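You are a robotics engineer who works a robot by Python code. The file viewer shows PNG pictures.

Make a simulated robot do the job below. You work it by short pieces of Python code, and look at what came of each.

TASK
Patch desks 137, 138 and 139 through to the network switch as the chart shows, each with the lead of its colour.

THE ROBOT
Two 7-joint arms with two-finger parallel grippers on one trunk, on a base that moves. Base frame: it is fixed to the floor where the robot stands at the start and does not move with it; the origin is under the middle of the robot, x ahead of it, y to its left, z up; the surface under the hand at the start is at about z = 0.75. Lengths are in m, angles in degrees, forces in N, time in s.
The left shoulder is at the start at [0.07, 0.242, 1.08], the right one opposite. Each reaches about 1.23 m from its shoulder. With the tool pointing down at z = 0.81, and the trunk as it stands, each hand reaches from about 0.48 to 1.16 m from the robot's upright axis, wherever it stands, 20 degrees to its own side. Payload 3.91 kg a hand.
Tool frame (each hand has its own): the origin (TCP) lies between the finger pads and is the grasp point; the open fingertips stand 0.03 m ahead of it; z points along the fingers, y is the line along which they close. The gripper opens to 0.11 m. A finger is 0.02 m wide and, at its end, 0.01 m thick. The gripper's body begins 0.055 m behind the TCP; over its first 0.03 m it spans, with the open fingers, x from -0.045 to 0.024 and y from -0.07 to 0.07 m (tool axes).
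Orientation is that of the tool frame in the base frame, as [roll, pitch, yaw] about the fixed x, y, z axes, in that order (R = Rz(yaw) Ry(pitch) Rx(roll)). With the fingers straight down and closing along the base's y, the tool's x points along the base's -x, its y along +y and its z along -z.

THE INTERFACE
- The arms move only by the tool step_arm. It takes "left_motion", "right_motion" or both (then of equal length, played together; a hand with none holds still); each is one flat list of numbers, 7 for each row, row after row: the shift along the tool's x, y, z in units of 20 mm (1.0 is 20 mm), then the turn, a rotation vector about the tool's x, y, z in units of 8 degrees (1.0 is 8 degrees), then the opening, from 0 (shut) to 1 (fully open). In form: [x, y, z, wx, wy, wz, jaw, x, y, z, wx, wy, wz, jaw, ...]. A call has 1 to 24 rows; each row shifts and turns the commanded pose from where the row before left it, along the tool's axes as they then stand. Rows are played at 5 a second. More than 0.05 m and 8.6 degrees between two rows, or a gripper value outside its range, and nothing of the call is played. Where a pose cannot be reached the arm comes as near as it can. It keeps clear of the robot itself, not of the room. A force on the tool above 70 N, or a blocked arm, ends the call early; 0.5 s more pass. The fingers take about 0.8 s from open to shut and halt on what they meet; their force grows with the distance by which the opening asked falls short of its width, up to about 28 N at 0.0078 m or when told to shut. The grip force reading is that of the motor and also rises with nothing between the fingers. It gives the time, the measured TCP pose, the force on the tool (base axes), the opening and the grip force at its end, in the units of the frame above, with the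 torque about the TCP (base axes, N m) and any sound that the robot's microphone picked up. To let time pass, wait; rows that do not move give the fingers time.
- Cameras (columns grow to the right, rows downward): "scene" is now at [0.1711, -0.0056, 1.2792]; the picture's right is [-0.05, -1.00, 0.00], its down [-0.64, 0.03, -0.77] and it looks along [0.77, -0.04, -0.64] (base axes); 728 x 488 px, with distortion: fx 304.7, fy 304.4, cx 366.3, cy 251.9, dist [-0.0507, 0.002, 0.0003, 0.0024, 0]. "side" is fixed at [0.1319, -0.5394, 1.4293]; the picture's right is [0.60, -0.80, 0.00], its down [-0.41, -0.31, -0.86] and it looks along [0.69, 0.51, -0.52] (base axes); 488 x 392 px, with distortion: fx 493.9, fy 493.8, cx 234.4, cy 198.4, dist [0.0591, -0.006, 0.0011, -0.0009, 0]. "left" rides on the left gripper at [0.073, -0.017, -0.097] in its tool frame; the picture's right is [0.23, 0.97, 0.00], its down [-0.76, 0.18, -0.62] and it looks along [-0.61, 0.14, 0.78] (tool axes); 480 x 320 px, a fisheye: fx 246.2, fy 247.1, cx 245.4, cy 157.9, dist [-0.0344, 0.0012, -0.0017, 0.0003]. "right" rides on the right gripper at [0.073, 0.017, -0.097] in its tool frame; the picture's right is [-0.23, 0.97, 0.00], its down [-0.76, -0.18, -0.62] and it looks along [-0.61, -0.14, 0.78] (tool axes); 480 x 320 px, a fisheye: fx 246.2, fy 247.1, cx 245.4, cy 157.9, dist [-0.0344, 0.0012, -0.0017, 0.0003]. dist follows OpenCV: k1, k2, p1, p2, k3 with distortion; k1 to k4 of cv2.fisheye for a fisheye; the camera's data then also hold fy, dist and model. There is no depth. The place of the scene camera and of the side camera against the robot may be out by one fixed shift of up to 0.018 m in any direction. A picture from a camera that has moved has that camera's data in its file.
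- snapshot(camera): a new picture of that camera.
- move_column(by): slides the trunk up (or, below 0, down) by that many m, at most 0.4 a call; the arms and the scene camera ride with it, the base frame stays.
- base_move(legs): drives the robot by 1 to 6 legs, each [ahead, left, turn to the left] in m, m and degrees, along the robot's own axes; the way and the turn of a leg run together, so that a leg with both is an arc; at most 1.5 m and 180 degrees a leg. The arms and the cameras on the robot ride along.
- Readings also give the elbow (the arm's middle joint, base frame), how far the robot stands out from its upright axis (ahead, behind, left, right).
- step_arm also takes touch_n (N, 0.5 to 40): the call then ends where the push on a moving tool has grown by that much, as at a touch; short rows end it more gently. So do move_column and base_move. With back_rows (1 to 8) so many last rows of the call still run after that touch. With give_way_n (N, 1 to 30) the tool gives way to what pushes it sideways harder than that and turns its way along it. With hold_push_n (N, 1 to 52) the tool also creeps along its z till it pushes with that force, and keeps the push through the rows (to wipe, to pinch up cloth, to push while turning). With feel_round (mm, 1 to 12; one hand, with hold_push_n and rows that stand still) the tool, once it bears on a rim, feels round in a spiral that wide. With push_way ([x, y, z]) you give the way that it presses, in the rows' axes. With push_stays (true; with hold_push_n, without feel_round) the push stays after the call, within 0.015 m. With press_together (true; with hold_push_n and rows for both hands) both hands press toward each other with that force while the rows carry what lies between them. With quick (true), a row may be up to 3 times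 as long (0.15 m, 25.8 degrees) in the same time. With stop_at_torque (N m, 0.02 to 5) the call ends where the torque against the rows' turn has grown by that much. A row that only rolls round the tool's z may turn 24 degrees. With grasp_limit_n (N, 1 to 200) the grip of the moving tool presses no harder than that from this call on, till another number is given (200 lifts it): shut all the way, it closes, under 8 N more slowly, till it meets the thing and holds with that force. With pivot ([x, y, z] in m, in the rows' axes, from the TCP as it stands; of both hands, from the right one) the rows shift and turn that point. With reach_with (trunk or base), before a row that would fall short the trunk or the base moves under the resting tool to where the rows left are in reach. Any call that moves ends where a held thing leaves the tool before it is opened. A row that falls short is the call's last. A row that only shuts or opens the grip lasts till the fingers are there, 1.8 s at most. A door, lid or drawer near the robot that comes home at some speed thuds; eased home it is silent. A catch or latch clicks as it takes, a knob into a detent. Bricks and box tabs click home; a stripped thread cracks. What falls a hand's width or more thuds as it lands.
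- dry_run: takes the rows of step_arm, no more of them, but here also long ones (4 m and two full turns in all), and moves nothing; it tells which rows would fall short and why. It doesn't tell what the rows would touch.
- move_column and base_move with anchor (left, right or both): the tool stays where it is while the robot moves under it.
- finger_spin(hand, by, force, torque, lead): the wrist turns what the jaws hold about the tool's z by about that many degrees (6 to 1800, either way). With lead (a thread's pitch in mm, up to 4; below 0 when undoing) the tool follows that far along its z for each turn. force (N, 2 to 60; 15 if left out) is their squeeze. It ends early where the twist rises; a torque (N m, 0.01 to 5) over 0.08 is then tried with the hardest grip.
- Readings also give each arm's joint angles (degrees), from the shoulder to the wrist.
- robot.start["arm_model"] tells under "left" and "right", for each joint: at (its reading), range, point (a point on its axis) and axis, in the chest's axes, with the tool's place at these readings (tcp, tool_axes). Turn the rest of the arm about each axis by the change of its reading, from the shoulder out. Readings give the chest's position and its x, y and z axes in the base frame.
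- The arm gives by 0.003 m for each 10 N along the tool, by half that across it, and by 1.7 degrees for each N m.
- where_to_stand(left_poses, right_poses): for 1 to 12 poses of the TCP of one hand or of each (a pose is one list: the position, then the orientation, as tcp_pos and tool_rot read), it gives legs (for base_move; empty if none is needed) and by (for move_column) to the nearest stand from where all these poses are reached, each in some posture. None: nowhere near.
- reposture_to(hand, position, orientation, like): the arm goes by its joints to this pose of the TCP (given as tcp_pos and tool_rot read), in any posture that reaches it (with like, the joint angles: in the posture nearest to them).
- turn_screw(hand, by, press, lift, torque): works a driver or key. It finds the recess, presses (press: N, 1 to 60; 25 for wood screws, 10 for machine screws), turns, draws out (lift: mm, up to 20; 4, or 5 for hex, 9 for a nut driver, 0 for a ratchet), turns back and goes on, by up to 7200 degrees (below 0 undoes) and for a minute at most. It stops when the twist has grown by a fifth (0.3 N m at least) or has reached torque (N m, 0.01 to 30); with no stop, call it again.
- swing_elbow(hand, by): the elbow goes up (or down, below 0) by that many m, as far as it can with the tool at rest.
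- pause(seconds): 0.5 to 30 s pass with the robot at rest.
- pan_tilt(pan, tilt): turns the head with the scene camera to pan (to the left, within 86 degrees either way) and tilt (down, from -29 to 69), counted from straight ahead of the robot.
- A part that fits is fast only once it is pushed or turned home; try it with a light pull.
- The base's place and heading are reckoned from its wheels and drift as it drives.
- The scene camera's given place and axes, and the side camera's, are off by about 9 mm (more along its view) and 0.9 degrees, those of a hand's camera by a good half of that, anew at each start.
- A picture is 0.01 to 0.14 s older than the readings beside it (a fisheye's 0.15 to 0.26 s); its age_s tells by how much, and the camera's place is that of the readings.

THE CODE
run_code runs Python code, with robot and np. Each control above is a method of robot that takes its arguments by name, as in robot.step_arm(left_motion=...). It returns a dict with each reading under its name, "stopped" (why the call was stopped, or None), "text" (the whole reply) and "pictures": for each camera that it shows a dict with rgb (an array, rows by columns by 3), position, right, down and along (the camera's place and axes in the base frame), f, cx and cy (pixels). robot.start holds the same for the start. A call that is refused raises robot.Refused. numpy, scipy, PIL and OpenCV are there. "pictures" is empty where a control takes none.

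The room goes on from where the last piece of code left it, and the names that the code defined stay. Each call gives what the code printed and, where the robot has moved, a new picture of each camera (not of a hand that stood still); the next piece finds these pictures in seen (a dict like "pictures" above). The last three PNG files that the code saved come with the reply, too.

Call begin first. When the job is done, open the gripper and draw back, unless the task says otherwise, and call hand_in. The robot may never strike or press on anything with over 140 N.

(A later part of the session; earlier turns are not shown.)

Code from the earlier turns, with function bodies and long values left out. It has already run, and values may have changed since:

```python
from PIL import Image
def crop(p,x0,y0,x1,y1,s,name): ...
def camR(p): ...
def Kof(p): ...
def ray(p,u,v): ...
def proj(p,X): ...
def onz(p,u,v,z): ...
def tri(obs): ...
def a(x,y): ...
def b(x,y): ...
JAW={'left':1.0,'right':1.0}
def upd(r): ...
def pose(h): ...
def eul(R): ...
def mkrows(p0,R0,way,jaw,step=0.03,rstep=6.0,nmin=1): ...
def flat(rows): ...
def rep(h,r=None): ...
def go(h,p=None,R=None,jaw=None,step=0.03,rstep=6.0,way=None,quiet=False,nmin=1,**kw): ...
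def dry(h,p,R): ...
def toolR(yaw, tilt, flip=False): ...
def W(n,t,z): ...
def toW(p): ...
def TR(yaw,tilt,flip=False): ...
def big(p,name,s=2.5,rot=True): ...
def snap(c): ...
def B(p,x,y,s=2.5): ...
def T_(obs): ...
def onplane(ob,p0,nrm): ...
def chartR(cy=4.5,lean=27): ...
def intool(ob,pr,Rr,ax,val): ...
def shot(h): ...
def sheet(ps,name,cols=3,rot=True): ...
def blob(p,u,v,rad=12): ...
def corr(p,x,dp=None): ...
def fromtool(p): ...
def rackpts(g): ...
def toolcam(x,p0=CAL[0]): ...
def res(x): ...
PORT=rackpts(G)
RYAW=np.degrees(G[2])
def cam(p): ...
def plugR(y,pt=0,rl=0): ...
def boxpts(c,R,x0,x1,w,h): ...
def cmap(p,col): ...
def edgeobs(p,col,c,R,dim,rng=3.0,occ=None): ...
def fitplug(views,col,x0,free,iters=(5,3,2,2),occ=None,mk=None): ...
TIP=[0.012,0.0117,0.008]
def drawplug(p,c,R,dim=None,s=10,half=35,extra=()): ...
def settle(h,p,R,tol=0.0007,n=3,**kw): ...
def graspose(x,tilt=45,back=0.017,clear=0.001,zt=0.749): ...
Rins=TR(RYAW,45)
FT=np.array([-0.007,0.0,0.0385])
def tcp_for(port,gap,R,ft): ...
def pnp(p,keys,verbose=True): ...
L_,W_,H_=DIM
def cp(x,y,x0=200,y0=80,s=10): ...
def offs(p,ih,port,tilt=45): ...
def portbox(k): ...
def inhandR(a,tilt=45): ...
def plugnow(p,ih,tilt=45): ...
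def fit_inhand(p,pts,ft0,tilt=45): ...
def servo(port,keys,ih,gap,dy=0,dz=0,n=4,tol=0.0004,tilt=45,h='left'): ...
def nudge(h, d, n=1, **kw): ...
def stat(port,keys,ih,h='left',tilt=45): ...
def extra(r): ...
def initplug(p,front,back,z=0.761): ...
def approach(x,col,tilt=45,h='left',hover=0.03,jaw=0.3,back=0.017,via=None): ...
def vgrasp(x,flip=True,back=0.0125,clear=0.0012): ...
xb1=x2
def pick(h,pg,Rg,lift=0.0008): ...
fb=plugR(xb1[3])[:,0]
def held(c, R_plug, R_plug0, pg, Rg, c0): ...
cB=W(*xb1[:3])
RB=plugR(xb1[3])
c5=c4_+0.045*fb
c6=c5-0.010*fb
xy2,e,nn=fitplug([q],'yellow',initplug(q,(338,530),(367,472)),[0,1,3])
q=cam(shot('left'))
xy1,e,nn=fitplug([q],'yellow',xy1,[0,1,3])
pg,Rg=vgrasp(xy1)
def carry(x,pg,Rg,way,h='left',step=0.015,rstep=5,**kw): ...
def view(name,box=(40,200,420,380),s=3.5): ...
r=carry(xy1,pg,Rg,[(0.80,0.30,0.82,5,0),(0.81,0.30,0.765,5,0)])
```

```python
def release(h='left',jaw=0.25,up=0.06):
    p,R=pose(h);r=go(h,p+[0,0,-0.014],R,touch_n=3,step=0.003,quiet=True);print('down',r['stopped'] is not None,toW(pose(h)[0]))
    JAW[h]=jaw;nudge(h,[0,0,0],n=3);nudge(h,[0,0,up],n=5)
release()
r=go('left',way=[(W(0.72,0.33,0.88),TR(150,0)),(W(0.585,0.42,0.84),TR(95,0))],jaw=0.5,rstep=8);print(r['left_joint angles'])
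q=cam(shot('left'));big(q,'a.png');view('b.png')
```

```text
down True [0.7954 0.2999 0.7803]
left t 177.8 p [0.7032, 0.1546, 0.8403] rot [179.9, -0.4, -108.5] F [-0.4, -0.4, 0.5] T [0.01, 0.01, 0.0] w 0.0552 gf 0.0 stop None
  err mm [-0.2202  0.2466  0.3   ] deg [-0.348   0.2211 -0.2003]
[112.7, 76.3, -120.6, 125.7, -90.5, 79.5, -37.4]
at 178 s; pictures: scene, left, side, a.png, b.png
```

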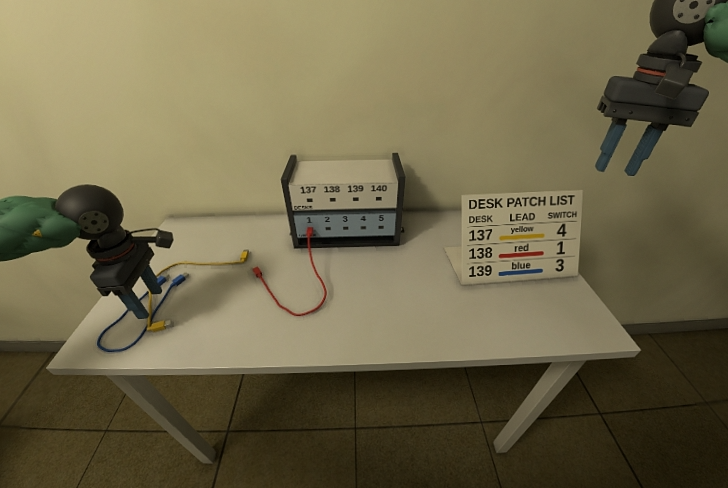

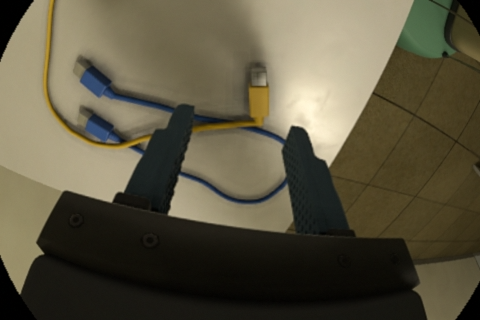

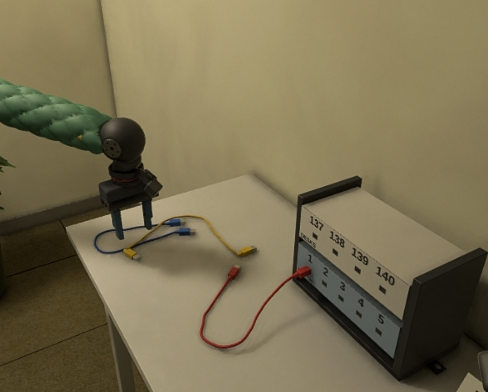

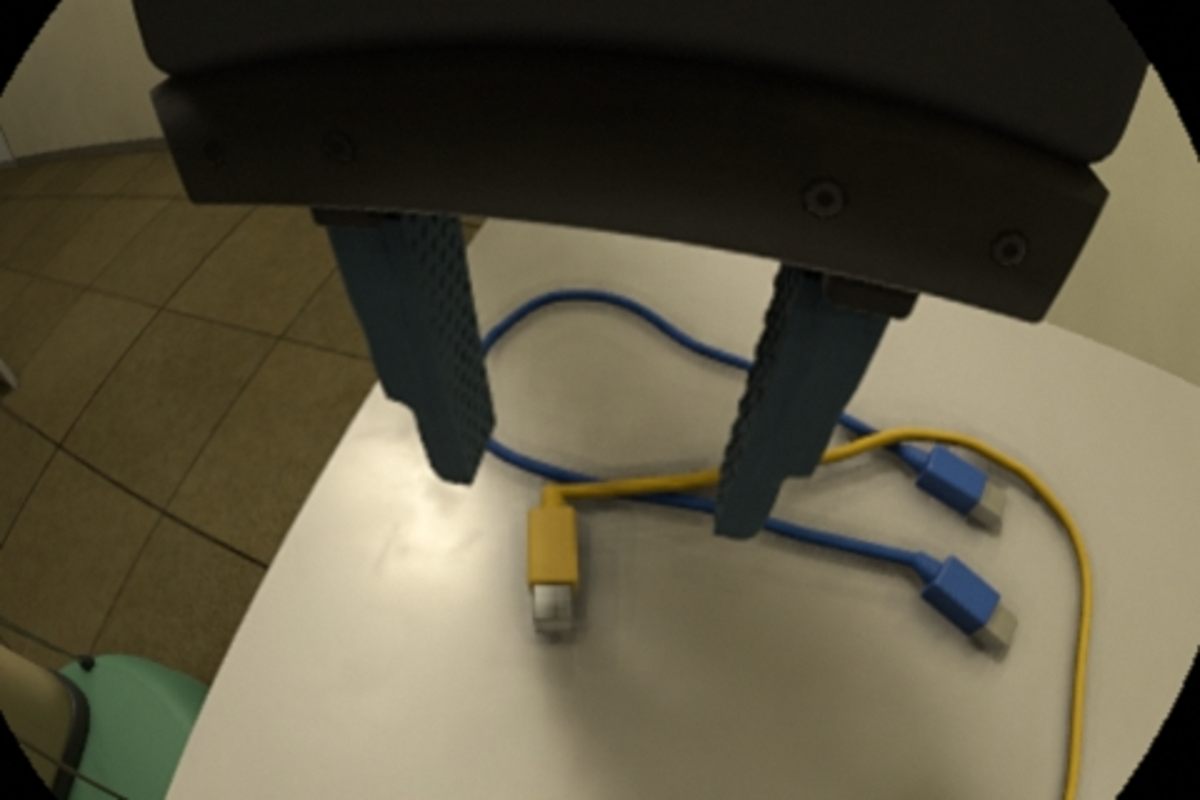

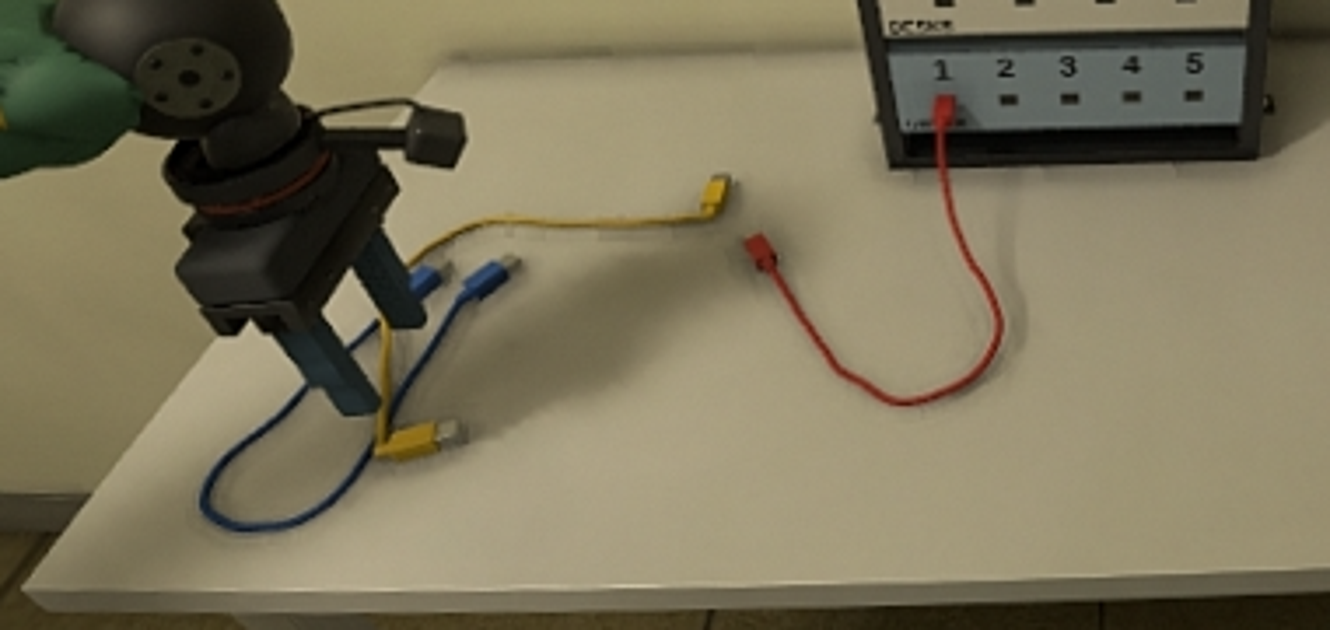

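```python
x0=initplug(q,(553,584),(552,508));ims=[]
for rl,z in [(0,0.7555),(90,0.7566)]:
    x0[5]=rl;x0[2]=z
    x,e,nn=fitplug([q],'yellow',x0,[0,1,3]);print(rl,x,e,nn);ims.append(drawplug(q,W(*x[:3]),plugR(*x[3:6]),s=8))
Image.fromarray(np.hstack(ims)).save('a.png')
crop(seen['side'],110,235,160,275,14,'b.png')
```

```text
0 [  0.5704   0.4117   0.7555 -74.1027   0.       0.       0.025    0.0143   0.012 ] 0.7334610295561967 [37]
90 [  0.5696   0.4113   0.7566 -81.0429   0.      90.       0.025    0.0143   0.012 ] 0.7004491494379002 [29]
at 178 s; pictures: a.png, b.png
```

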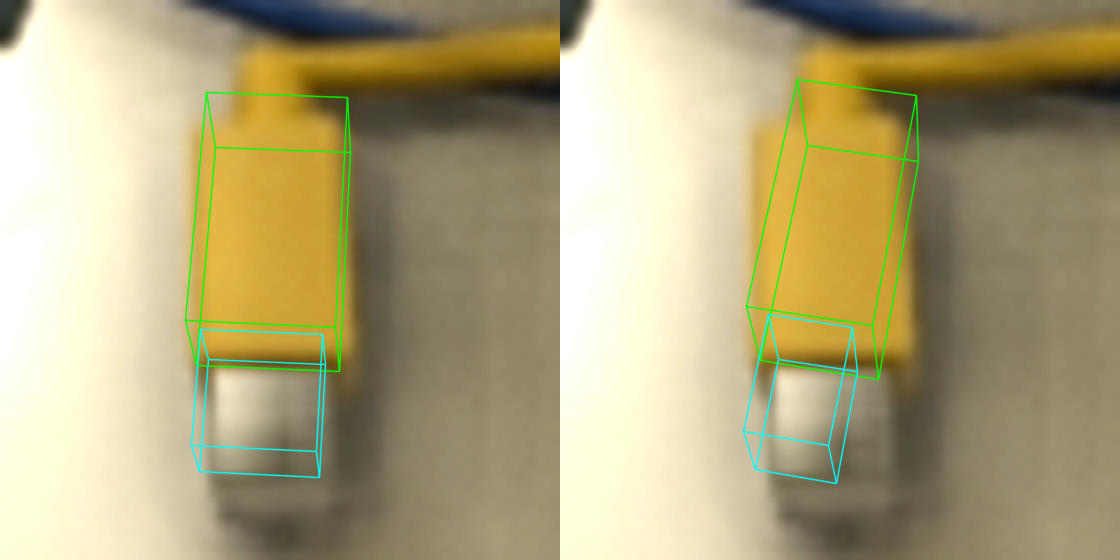

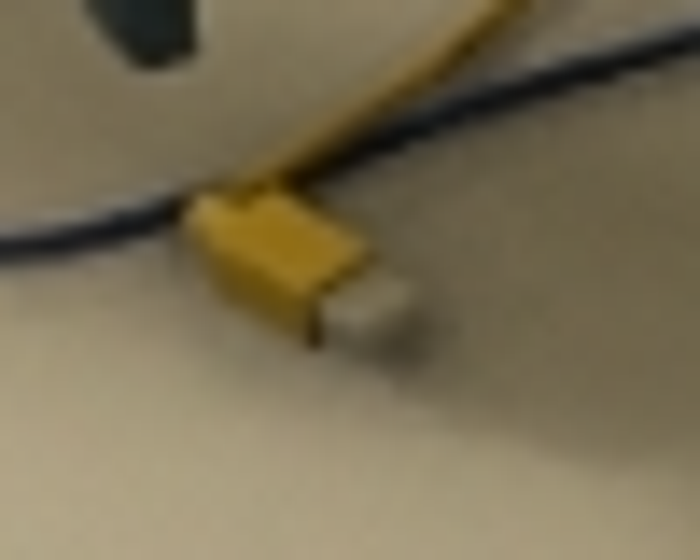

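```python
xy2=np.array(initplug(q,(553,584),(552,508),z=0.763));print(xy2)
pg,Rg=vgrasp(xy2,back=0.011)
r=go('left',pg+[0,0,0.022],Rg,jaw=0.3)
q=cam(shot('left'))
Image.fromarray(drawplug(q,W(*xy2[:3]),plugR(*xy2[3:6]),s=6,half=55)).save('a.png')
pick('left',pg,Rg)
r=carry(xy2,pg,Rg,[(0.58,0.41,0.90,xy2[3],0),(0.62,0.28,0.92,-50,0)])
view('b.png')
```

```text
[  0.5733   0.4076   0.7555 -69.814    0.       0.       0.025    0.0143   0.012 ]
left t 179.8 p [0.6865, 0.1573, 0.8011] rot [-179.8, 0.1, -93.2] F [0.1, -0.4, 0.6] T [0.03, -0.02, -0.01] w 0.0331 gf 0.2 stop None
  err mm [-1.8423 -1.3221 -1.6   ] deg [ 0.0888 -0.2052 -0.0862]
settle 1 err [ 0.5874 -0.2066  0.1   ] [ 0.2566 -0.1189 -0.0864] F [0.6034 0.3687 0.    ]
touch True [ 0.2582  0.3049 -1.3   ]
left t 185.2 p [0.6877, 0.1601, 0.7803] rot [-180.0, -0.1, -92.7] F [0.3, 0.2, 0.6] T [-0.01, -0.01, 0.01] w 0.014 gf 28.4 stop None
left t 189.8 p [0.6754, 0.0204, 0.9459] rot [179.8, -0.2, -73.8] F [-1.0, 0.0, 0.4] T [-0.01, 0.0, -0.03] w 0.0139 gf 27.8 stop None
  err mm [-1.6285 -2.0628  0.7   ] deg [-0.2484  0.1352 -0.5003]
at 190 s; pictures: scene, left, side, a.png, b.png
```

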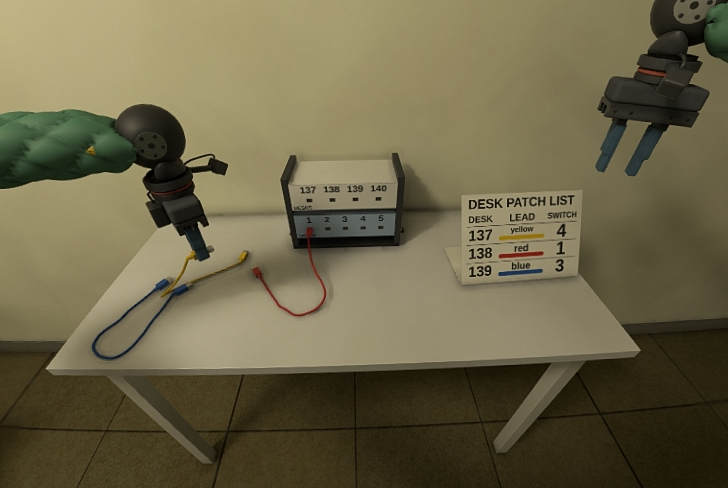

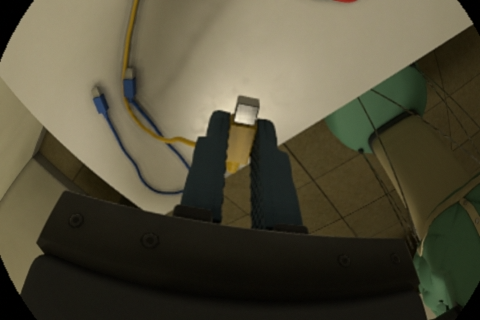

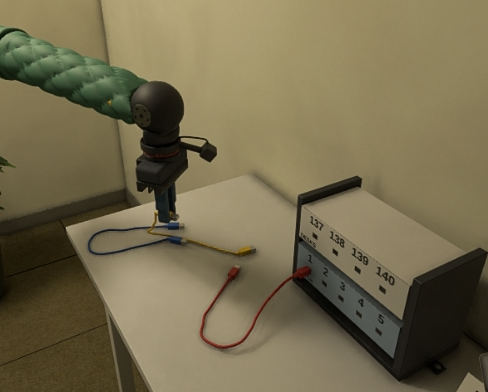

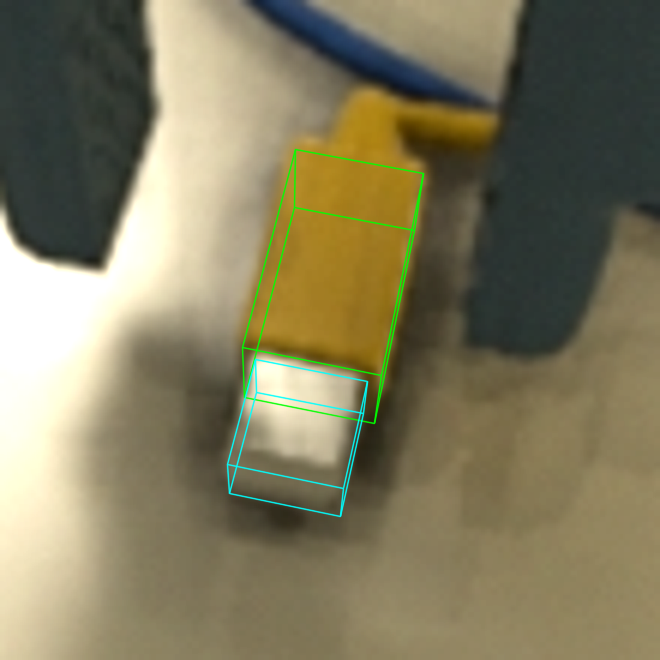

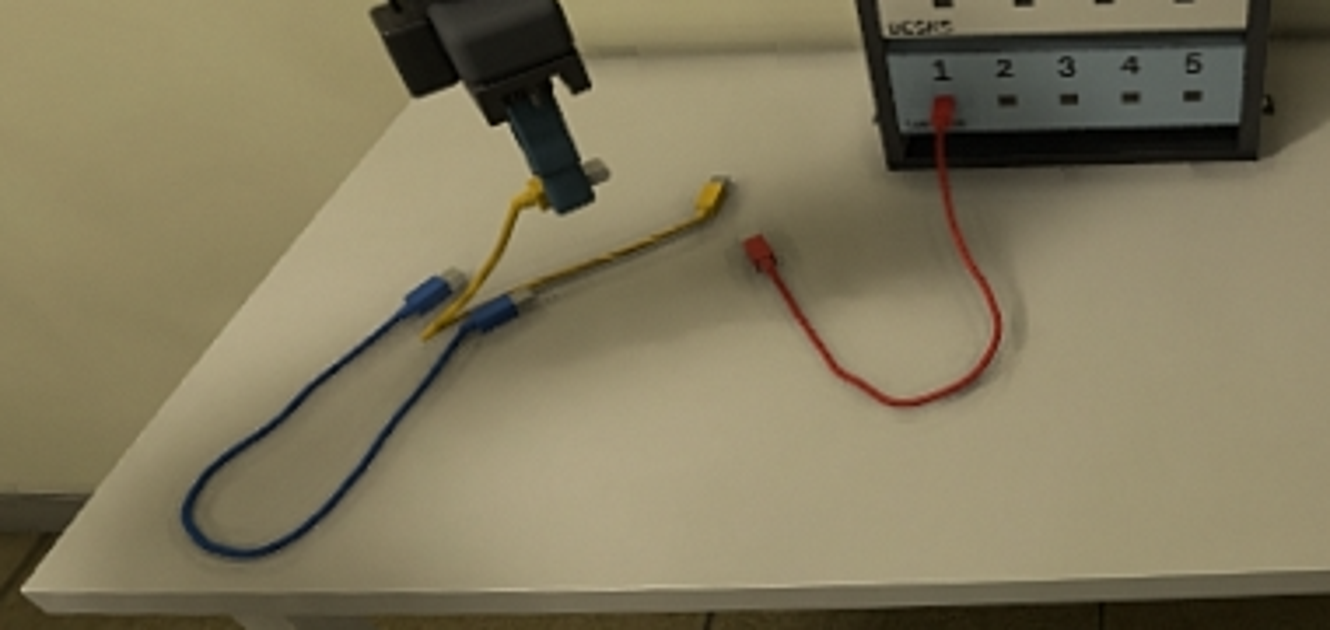

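```python
r=carry(xy2,pg,Rg,[(0.63,0.29,1.03,-45,0)])
view('a.png')
r=carry(xy2,pg,Rg,[(0.63,0.14,1.0,-30,0),(0.66,0.04,0.90,-20,0)])
view('b.png')
```

```text
left t 192.5 p [0.6878, 0.0284, 1.0559] rot [-179.6, 0.2, -68.1] F [0.0, -0.6, -0.3] T [-0.01, 0.02, 0.01] w 0.0139 gf 28.2 stop None
  err mm [-1.4622  1.0238  0.7   ] deg [ 0.3342 -0.2971  0.1993]
left t 197.7 p [0.6154, -0.2194, 0.9262] rot [179.8, 0.0, -43.3] F [-0.3, 0.6, 0.1] T [-0.02, 0.0, 0.01] w 0.0139 gf 27.9 stop None
  err mm [ 1.4091 -2.6218  1.    ] deg [-0.1456  0.1372  0.    ]
at 198 s; pictures: scene, left, side, a.png, b.png
```

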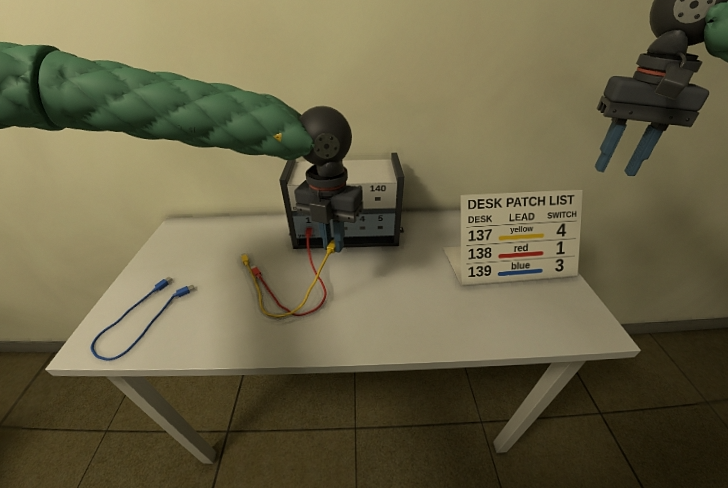

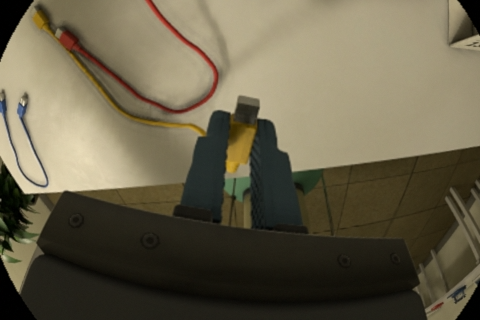

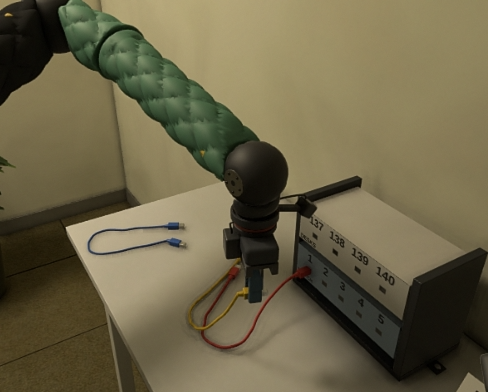

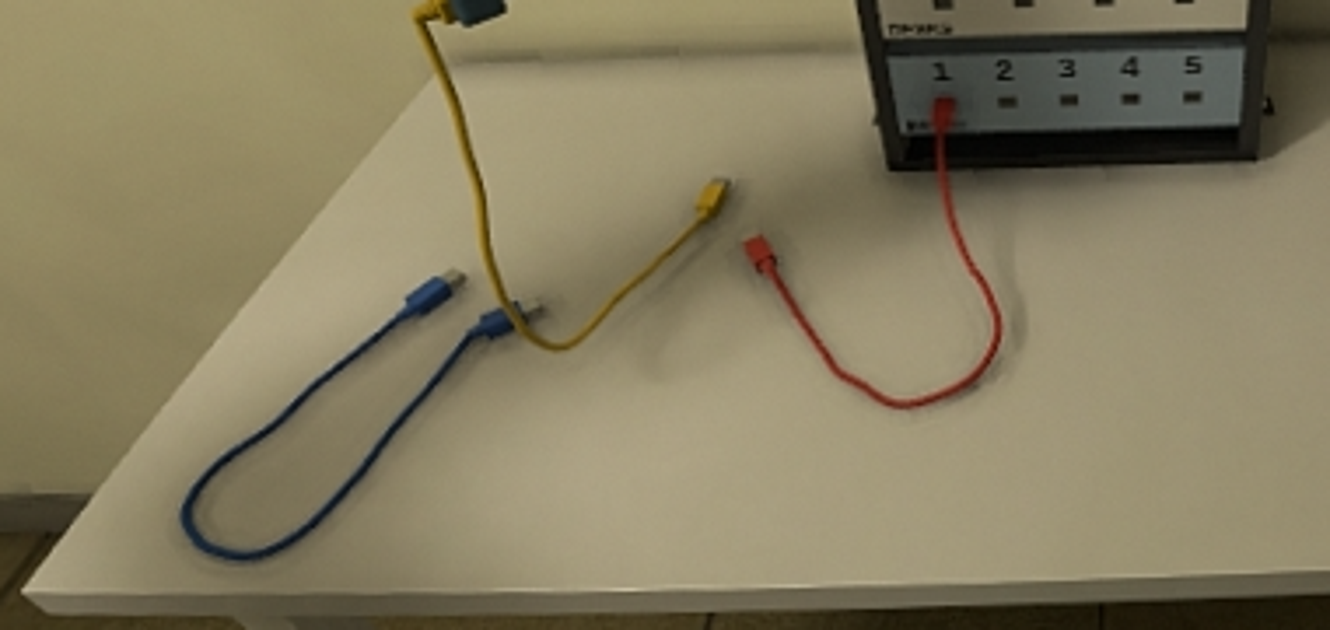

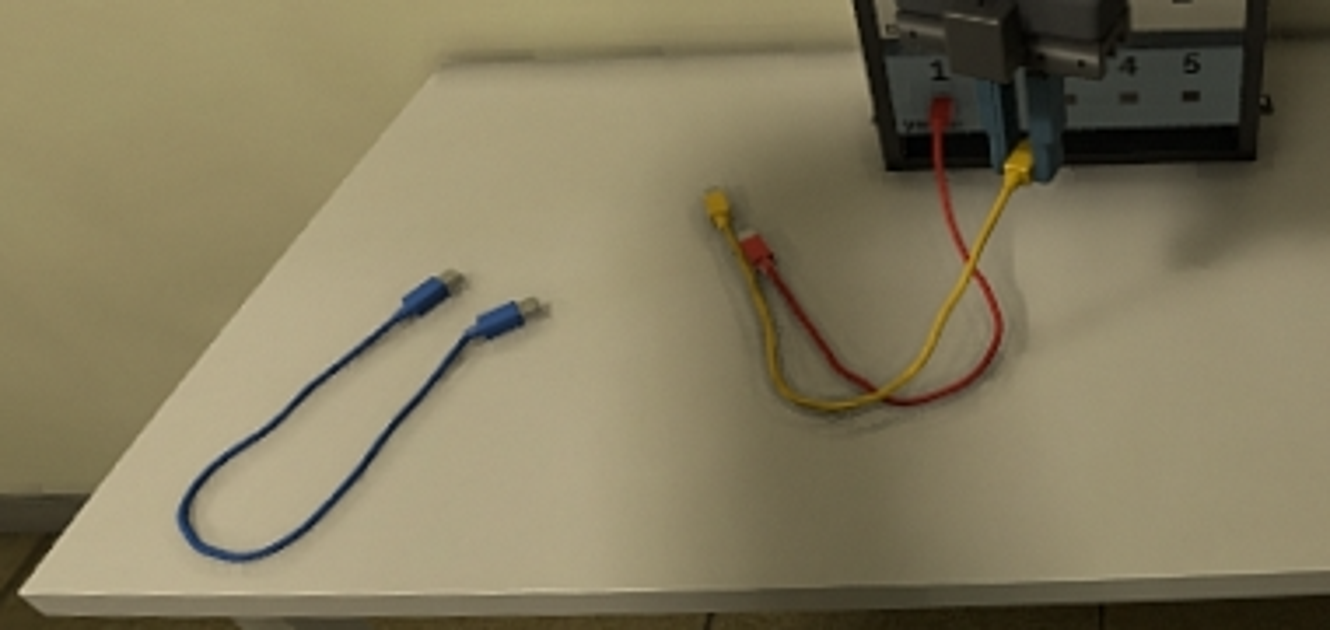

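```python
r=carry(xy2,pg,Rg,[(0.665,-0.005,0.82,-30,0),(0.665,-0.01,0.765,-30,0)])
release()
view('b.png')
up=W(0.64,0.0,0.88)
r=go('left',way=[(up,TR(150,0)),(up,TR(60,0)),(up,TR(-30,0)),(W(0.645,0.0,0.84),TR(-30,15))],jaw=0.4,rstep=8);print(r['left_joint angles'])
qa=cam(shot('left'));big(qa,'a.png')
```

```text
left t 200.4 p [0.6002, -0.2612, 0.7887] rot [-179.8, -0.1, -53.1] F [0.7, 0.1, -0.5] T [-0.02, 0.01, -0.02] w 0.0139 gf 28.2 stop None
  err mm [-0.0375  2.2027 -1.5   ] deg [ 0.0397 -0.22    0.2002]
down True [ 0.6561 -0.0039  0.7803]
left t 210.7 p [0.5923, -0.2556, 0.8398] rot [-179.9, 15.0, 126.4] F [0.1, 1.1, -0.6] T [0.0, 0.0, 0.02] w 0.0441 gf 0.1 stop None
  err mm [-0.0979 -0.4732 -0.2   ] deg [-0.0575  0.0776 -0.3259]
[99.8, 33.0, -106.9, 122.0, -103.1, 68.0, -118.4]
at 211 s; pictures: scene, left, side, b.png, a.png
```

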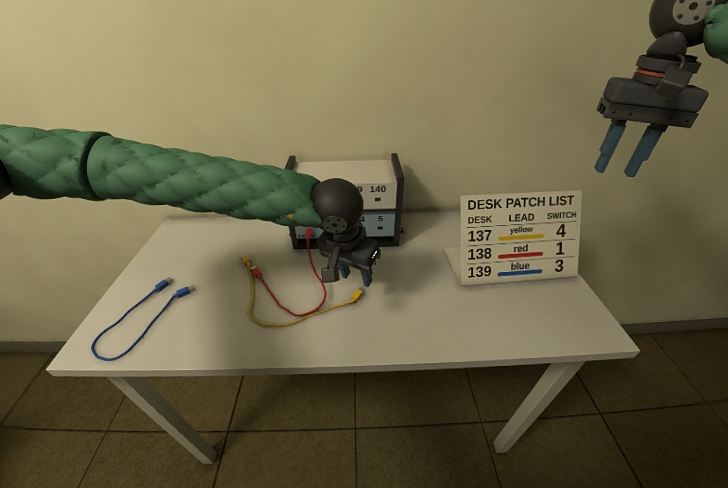

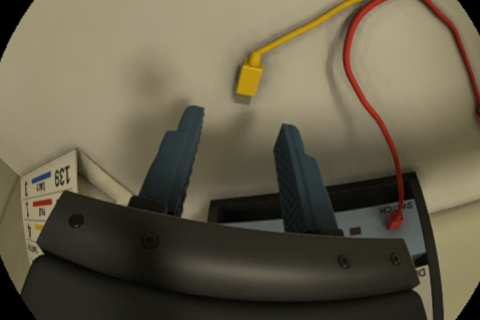

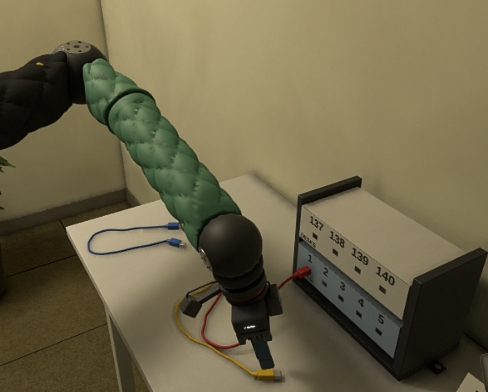

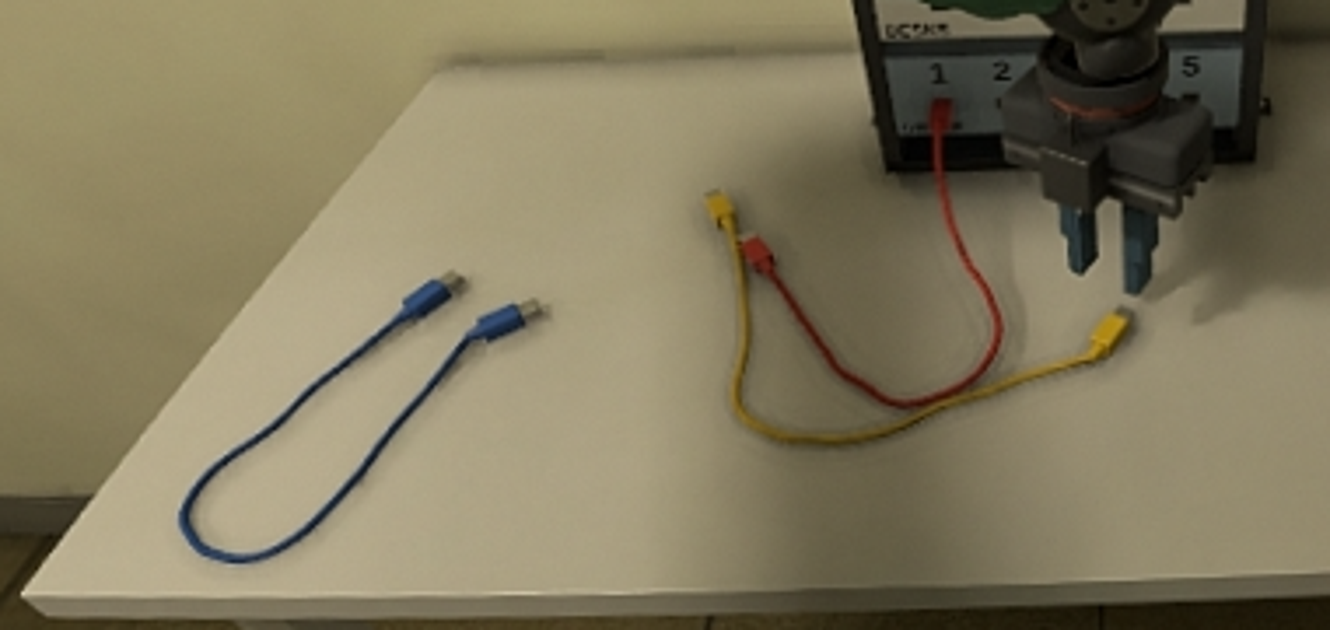

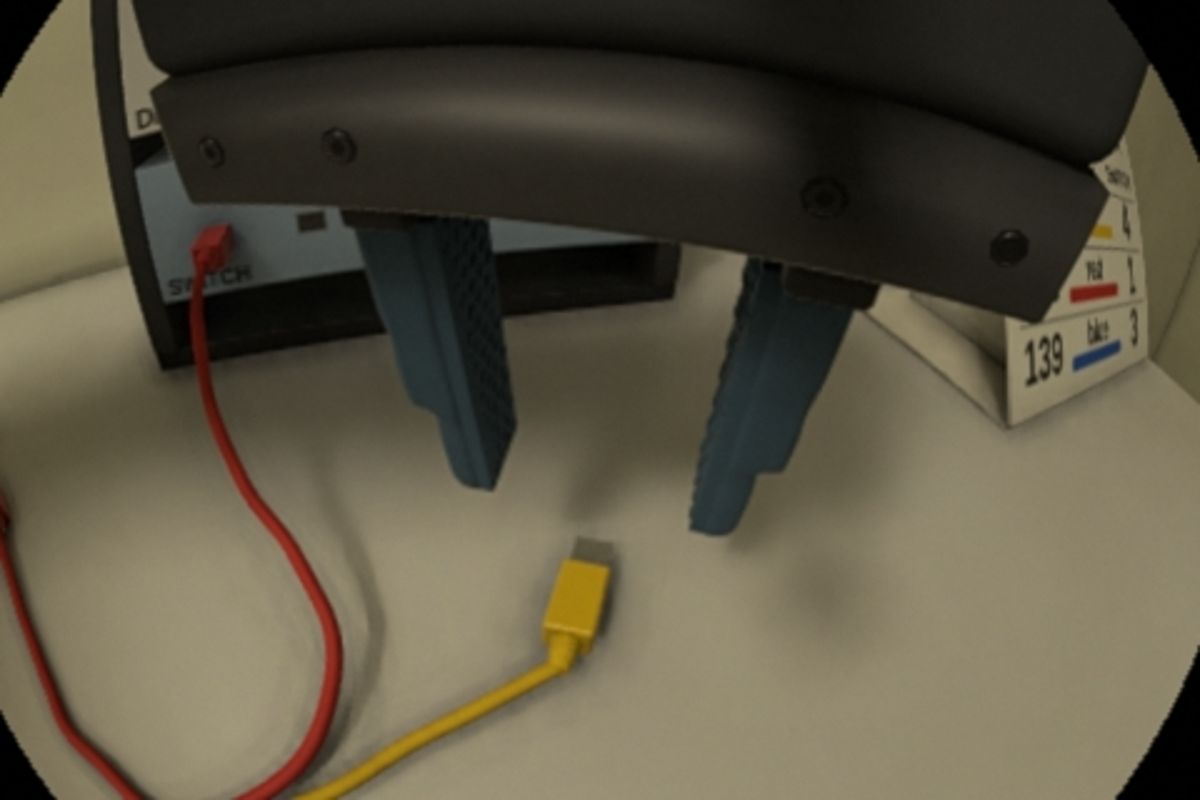

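```python
def grip45(x,col,h='left',jaw=0.27,tilt=45):
    pg,Rg=graspose(x,tilt,zt=0.7495)
    r=go(h,pg+[0,0,0.012],Rg,jaw=jaw,quiet=True)
    settle(h,pg+[0,0,0.007],Rg,tol=0.0012,n=2)
    r=go(h,pg+[0,0,-0.005],Rg,touch_n=3,step=0.002,quiet=True);print('touch',r['stopped'] is not None,toW(pose(h)[0]-pg)*1000)
    q=cam(shot(h));ft=q['tR'].T@(W(*x[:3])-q['tp']);print('front in tool (prior)',ft)
    JAW[h]=0.19;r=nudge(h,[0,0,0.0004],n=2)
    JAW[h]=0.0;r=nudge(h,[0,0,0]);q2=cam(shot(h));rep(h)
    Image.fromarray(np.hstack([drawplug(p,W(*x[:3]),plugR(*x[3:6]),s=8,half=40) for p in (q,q2)])).save('g.png')
    return q,q2,ft
x,e,nn=fitplug([qa],'yellow',initplug(qa,(587,563),(568,632)),[0,1,3]);print(x,e,nn)
x2,qb=approach(x,'yellow',hover=0.02)
xx,e,nn=fitplug([qa,qb],'yellow',x,[0,1,2,3]);print(xx,e,nn)
xx,e,nn=fitplug([qa,qb],'yellow',x,[0,1,3]);print(xx,e,nn)
q,q2,ft=grip45(xx,'yellow')
```

```text
[  0.6627  -0.0065   0.7555 -31.1314   0.       0.       0.025    0.0143   0.012 ] 0.44875187973894726 [36]
at [ 0.7172  0.2048 18.7157] [89.0, 40.0, -108.1, 131.8, -149.5, 61.3, -100.5]
refit [  0.6685  -0.0078   0.7555 -30.6906   0.       0.       0.025    0.0143   0.012 ] 0.5097069925357228 [40]
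[  0.6621  -0.0046   0.7574 -28.8956   0.       0.       0.025    0.0143   0.012 ] 0.9223269770432511 [31, 44]
[  0.6637  -0.0052   0.7555 -28.9352   0.       0.       0.025    0.0143   0.012 ] 0.9042319303166618 [32, 36]
settle 1 err [-0.1966  0.2557 -0.6843] [-0.0619  0.0342 -0.1355] F [-0.1837 -0.0791  0.7   ]
touch True [ 0.5636  1.0186 -0.6843]
front in tool (prior) [-0.006 -0.001  0.038]
left t 219.1 p [0.5887, -0.2431, 0.78] rot [-180.0, 44.9, 127.6] F [-1.0, 0.2, 0.9] T [-0.03, -0.01, 0.01] w 0.014 gf 27.5 stop None
at 219 s; pictures: scene, left, side, a.png, g.png
```

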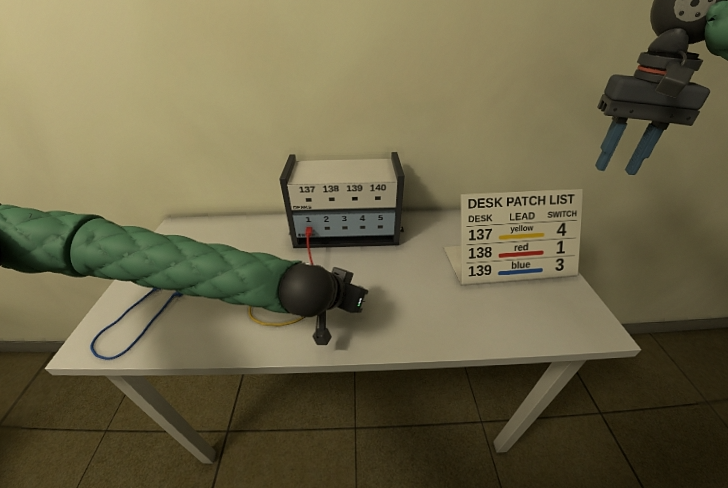

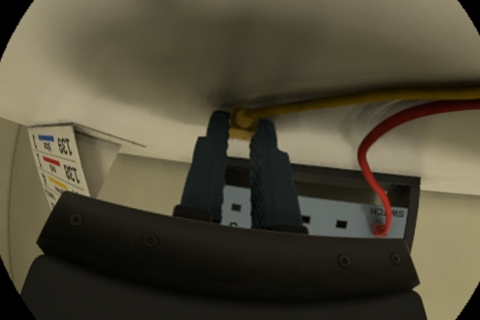

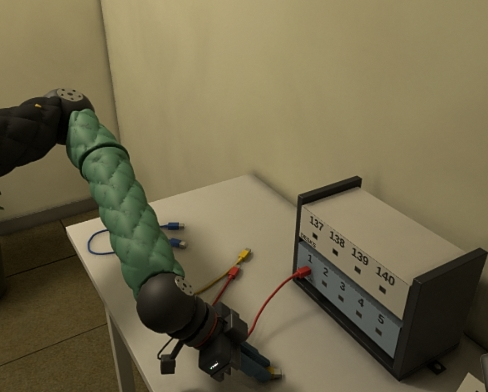

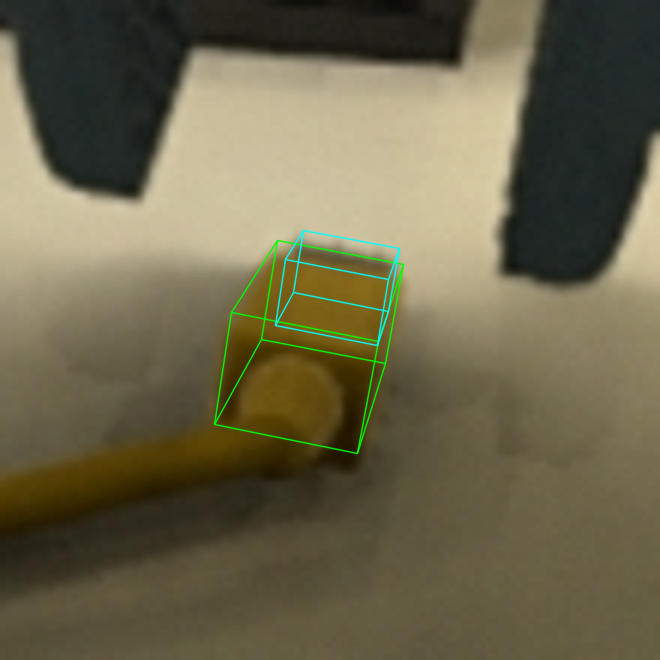

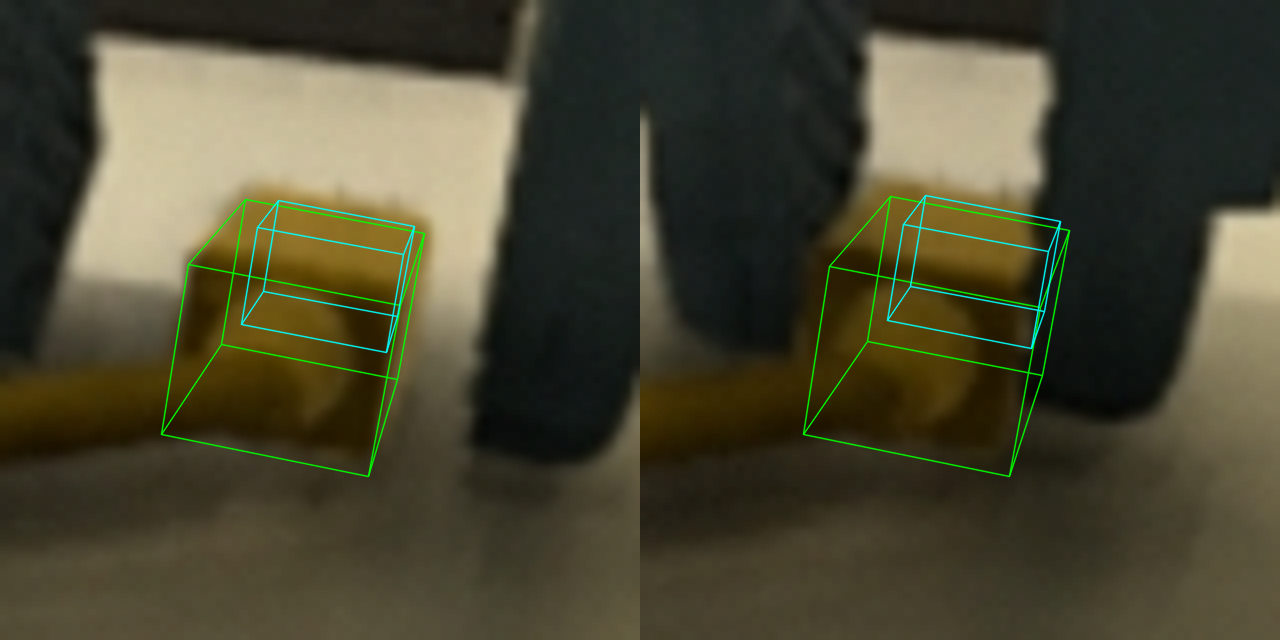

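```python
pe,Re=pose('left')
r=go('left',way=[(pe+[0,0,0.03],Re),(W(0.64,0.03,0.97),TR(-20,45)),(W(0.73,0.0,0.95),Rins),(tcp_for('4',0.03,Rins,FT),Rins)],step=0.015,rstep=4)
q3=cam(shot('left'));big(q3,'a.png')
def handcrop(q,name='b.png'):
    im=np.array(Image.fromarray(q['rgb']).crop((210,90,280,160)).resize((980,980),Image.BICUBIC)).astype(float)
    im=(np.clip(im/np.percentile(im,99),0,1)**0.7*255).astype(np.uint8)
    Image.fromarray(im).save(name)
handcrop(q3)
```

```text
left t 226.2 p [0.6911, -0.3158, 0.839] rot [179.8, 44.9, 157.5] F [1.0, 0.1, 0.1] T [-0.01, -0.02, 0.0] w 0.014 gf 28.0 stop None
  err mm [ 1.9125  0.353  -0.6845] deg [ 0.169   0.0385 -0.0525]
at 227 s; pictures: scene, left, side, a.png, b.png
```

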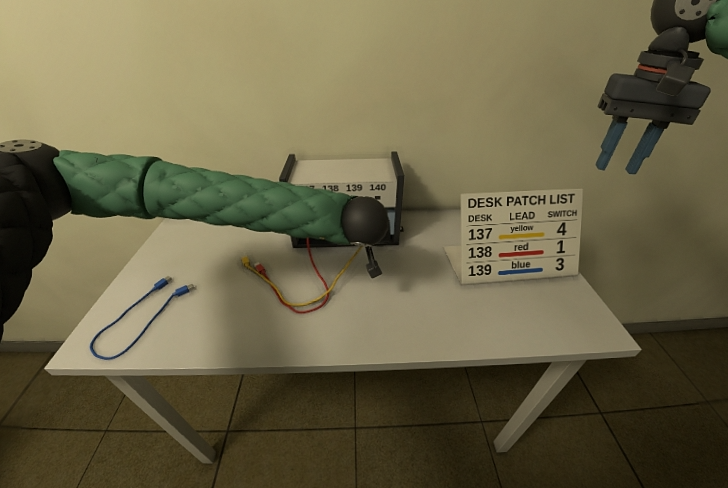

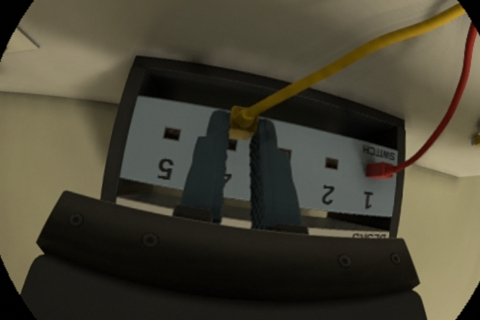

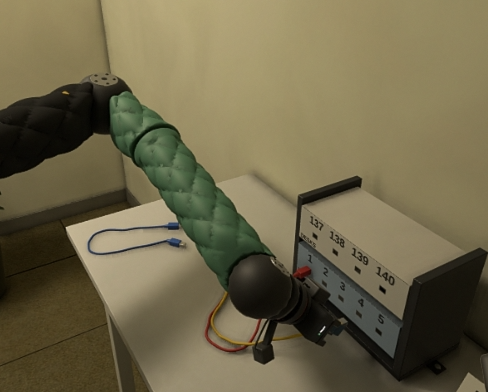

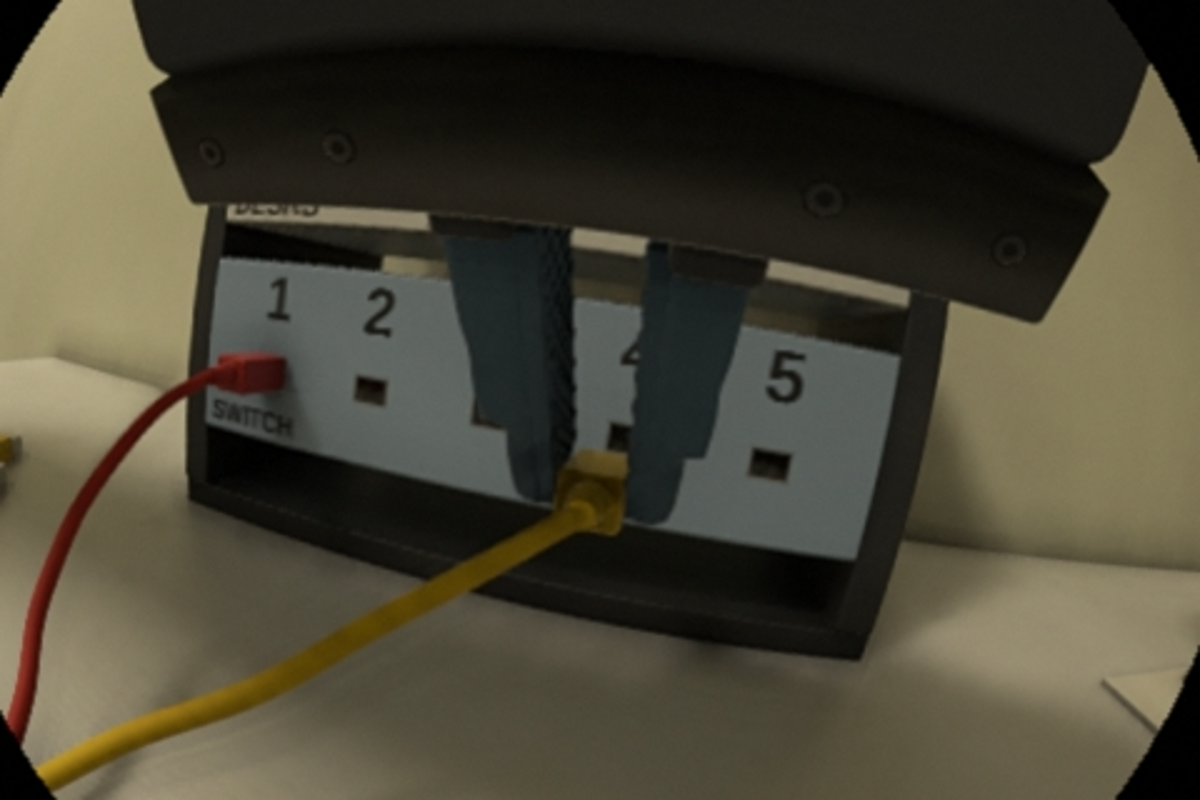

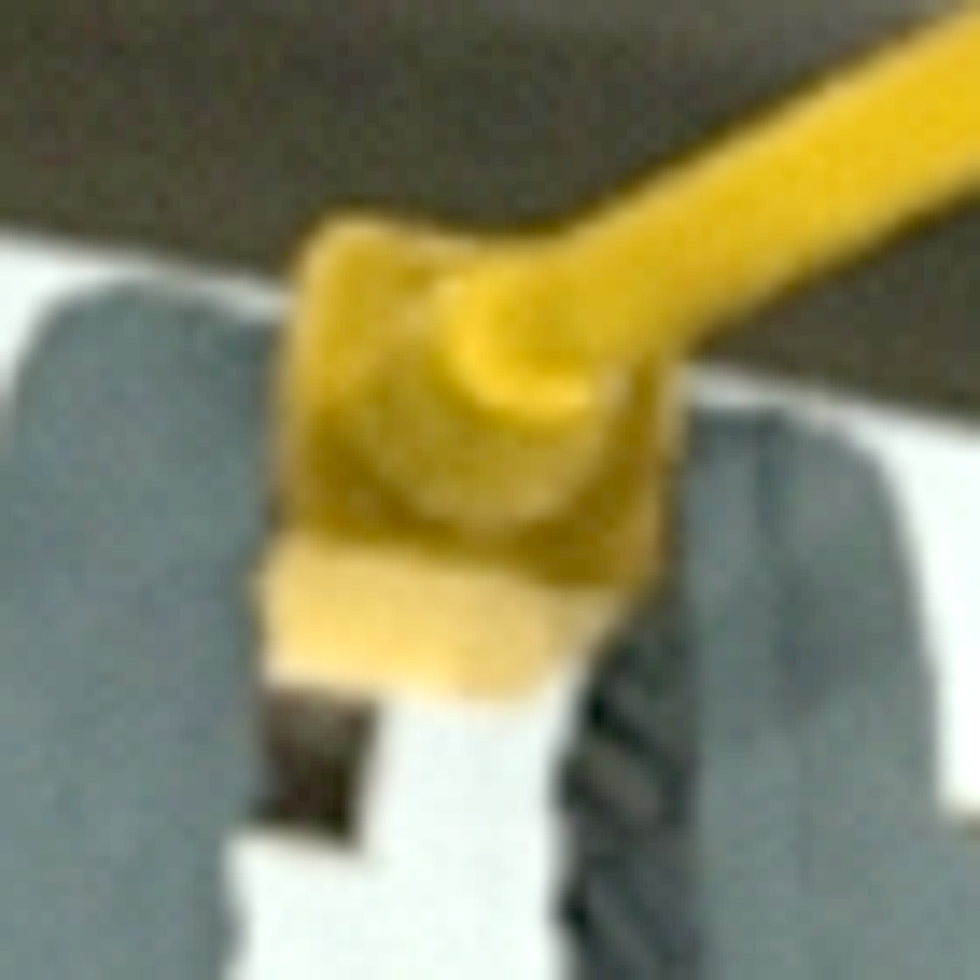

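```python
def hc(x,y): return cp(x,y,210,90,14)
def ihfit(q,BR=None,BL=None,TL=None,TR_=None,FTL=None,ft=None):
    pts=[]
    for P_,X in [(BR,(-L_,-W_/2,-H_/2)),(BL,(-L_,W_/2,-H_/2)),(TL,(-L_,W_/2,H_/2)),(TR_,(-L_,-W_/2,H_/2)),(FTL,(0,W_/2,H_/2))]:
        if P_ is not None: pts.append((X,*hc(*P_)))
    return fit_inhand(q,pts,FT if ft is None else ft)
def servo(port,keys,ih,gap,dy=0.0004,dz=0,n=5,tol=0.0004,tilt=45,h='left',gain=0.65):
    Rk=plugR(RYAW);Rt=Rk@inhandR(np.array(ih[3:])*[0.7,0.3],tilt).T
    for i in range(n+1):
        q=cam(shot(h));c=pnp(q,keys,i==0);d=offs(c,ih,port,tilt)-[-gap,dy,dz]
        if (np.abs(d[1:]).max()<tol and abs(d[0])<0.0015) or i==n: break
        if np.linalg.norm(d)>0.004:
            pt=PORT[port]+Rk@np.array([-gap-TIP[0],dy,dz])-Rt@ih[:3]
            r=go(h,q['tp']+(pt-c['tp']),Rt@c['tR'].T@q['tR'],quiet=True,step=0.008,nmin=2)
        else: nudge(h,-gain*d,n=2)
    return c
ih=ihfit(q3,BR=(315,207),BL=(690,280),TL=(648,597),TR_=(272,533),FTL=(535,712))
K=['2','5']
c=servo('4',K,ih,0.003)
Image.fromarray(drawplug(c,*plugnow(c,ih),extra=[portbox('4')])).save('a.png')
r=nudge('left',[0.009,0,0],n=8,touch_n=4);print(extra(r))
c,d=stat('4',K,ih)
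```

```text
inhand [-0.0058  0.0012  0.0388 -0.5642 -1.2809] [ 0.55  1.28 -0.49  0.77 -0.2  -0.83  0.29 -0.79 -0.21 -0.42  0.21  0.2   0.04 -0.41 -0.07 -0.16]
pnp px [ 0.01 -0.   -0.01 -0.01] tcp shift [-0.4116 -0.4069 -1.0431] rot [-0.0367  0.161  -0.0445]
tip-port mm [-29.7089   1.8604  -2.8688] ang(yaw,pitch,roll) [-0.098  -0.3029 -1.1734]
tip-port mm [-1.9945  0.8997  1.5918] ang(yaw,pitch,roll) [-0.162  -0.6364 -1.1697]
tip-port mm [-1.9847  0.3239  0.4065] ang(yaw,pitch,roll) [-0.1265 -0.4911 -1.1516]
tip-port mm [-2.9343  0.6272 -0.1657] ang(yaw,pitch,roll) [-0.1687 -0.4233 -1.1589]
["left joints allow a turn about the tool's z of: [120.0, -290.0]", "stopped in row 4 (left hand): the force on the tool changed by as much as was asked; the commanded pose now lies on the row's line, as far along as the tool got"]
tip-port mm [-0.1838  0.1131  0.077 ] ang(yaw,pitch,roll) [ 0.0302 -0.525  -1.0929]
   F [-0.7235 -0.0807  2.1   ] T [-0.0235 -0.0745  0.07  ] w 0.014 tcp [ 0.7874 -0.0189  0.8413]
at 233 s; pictures: scene, left, side, a.png
```

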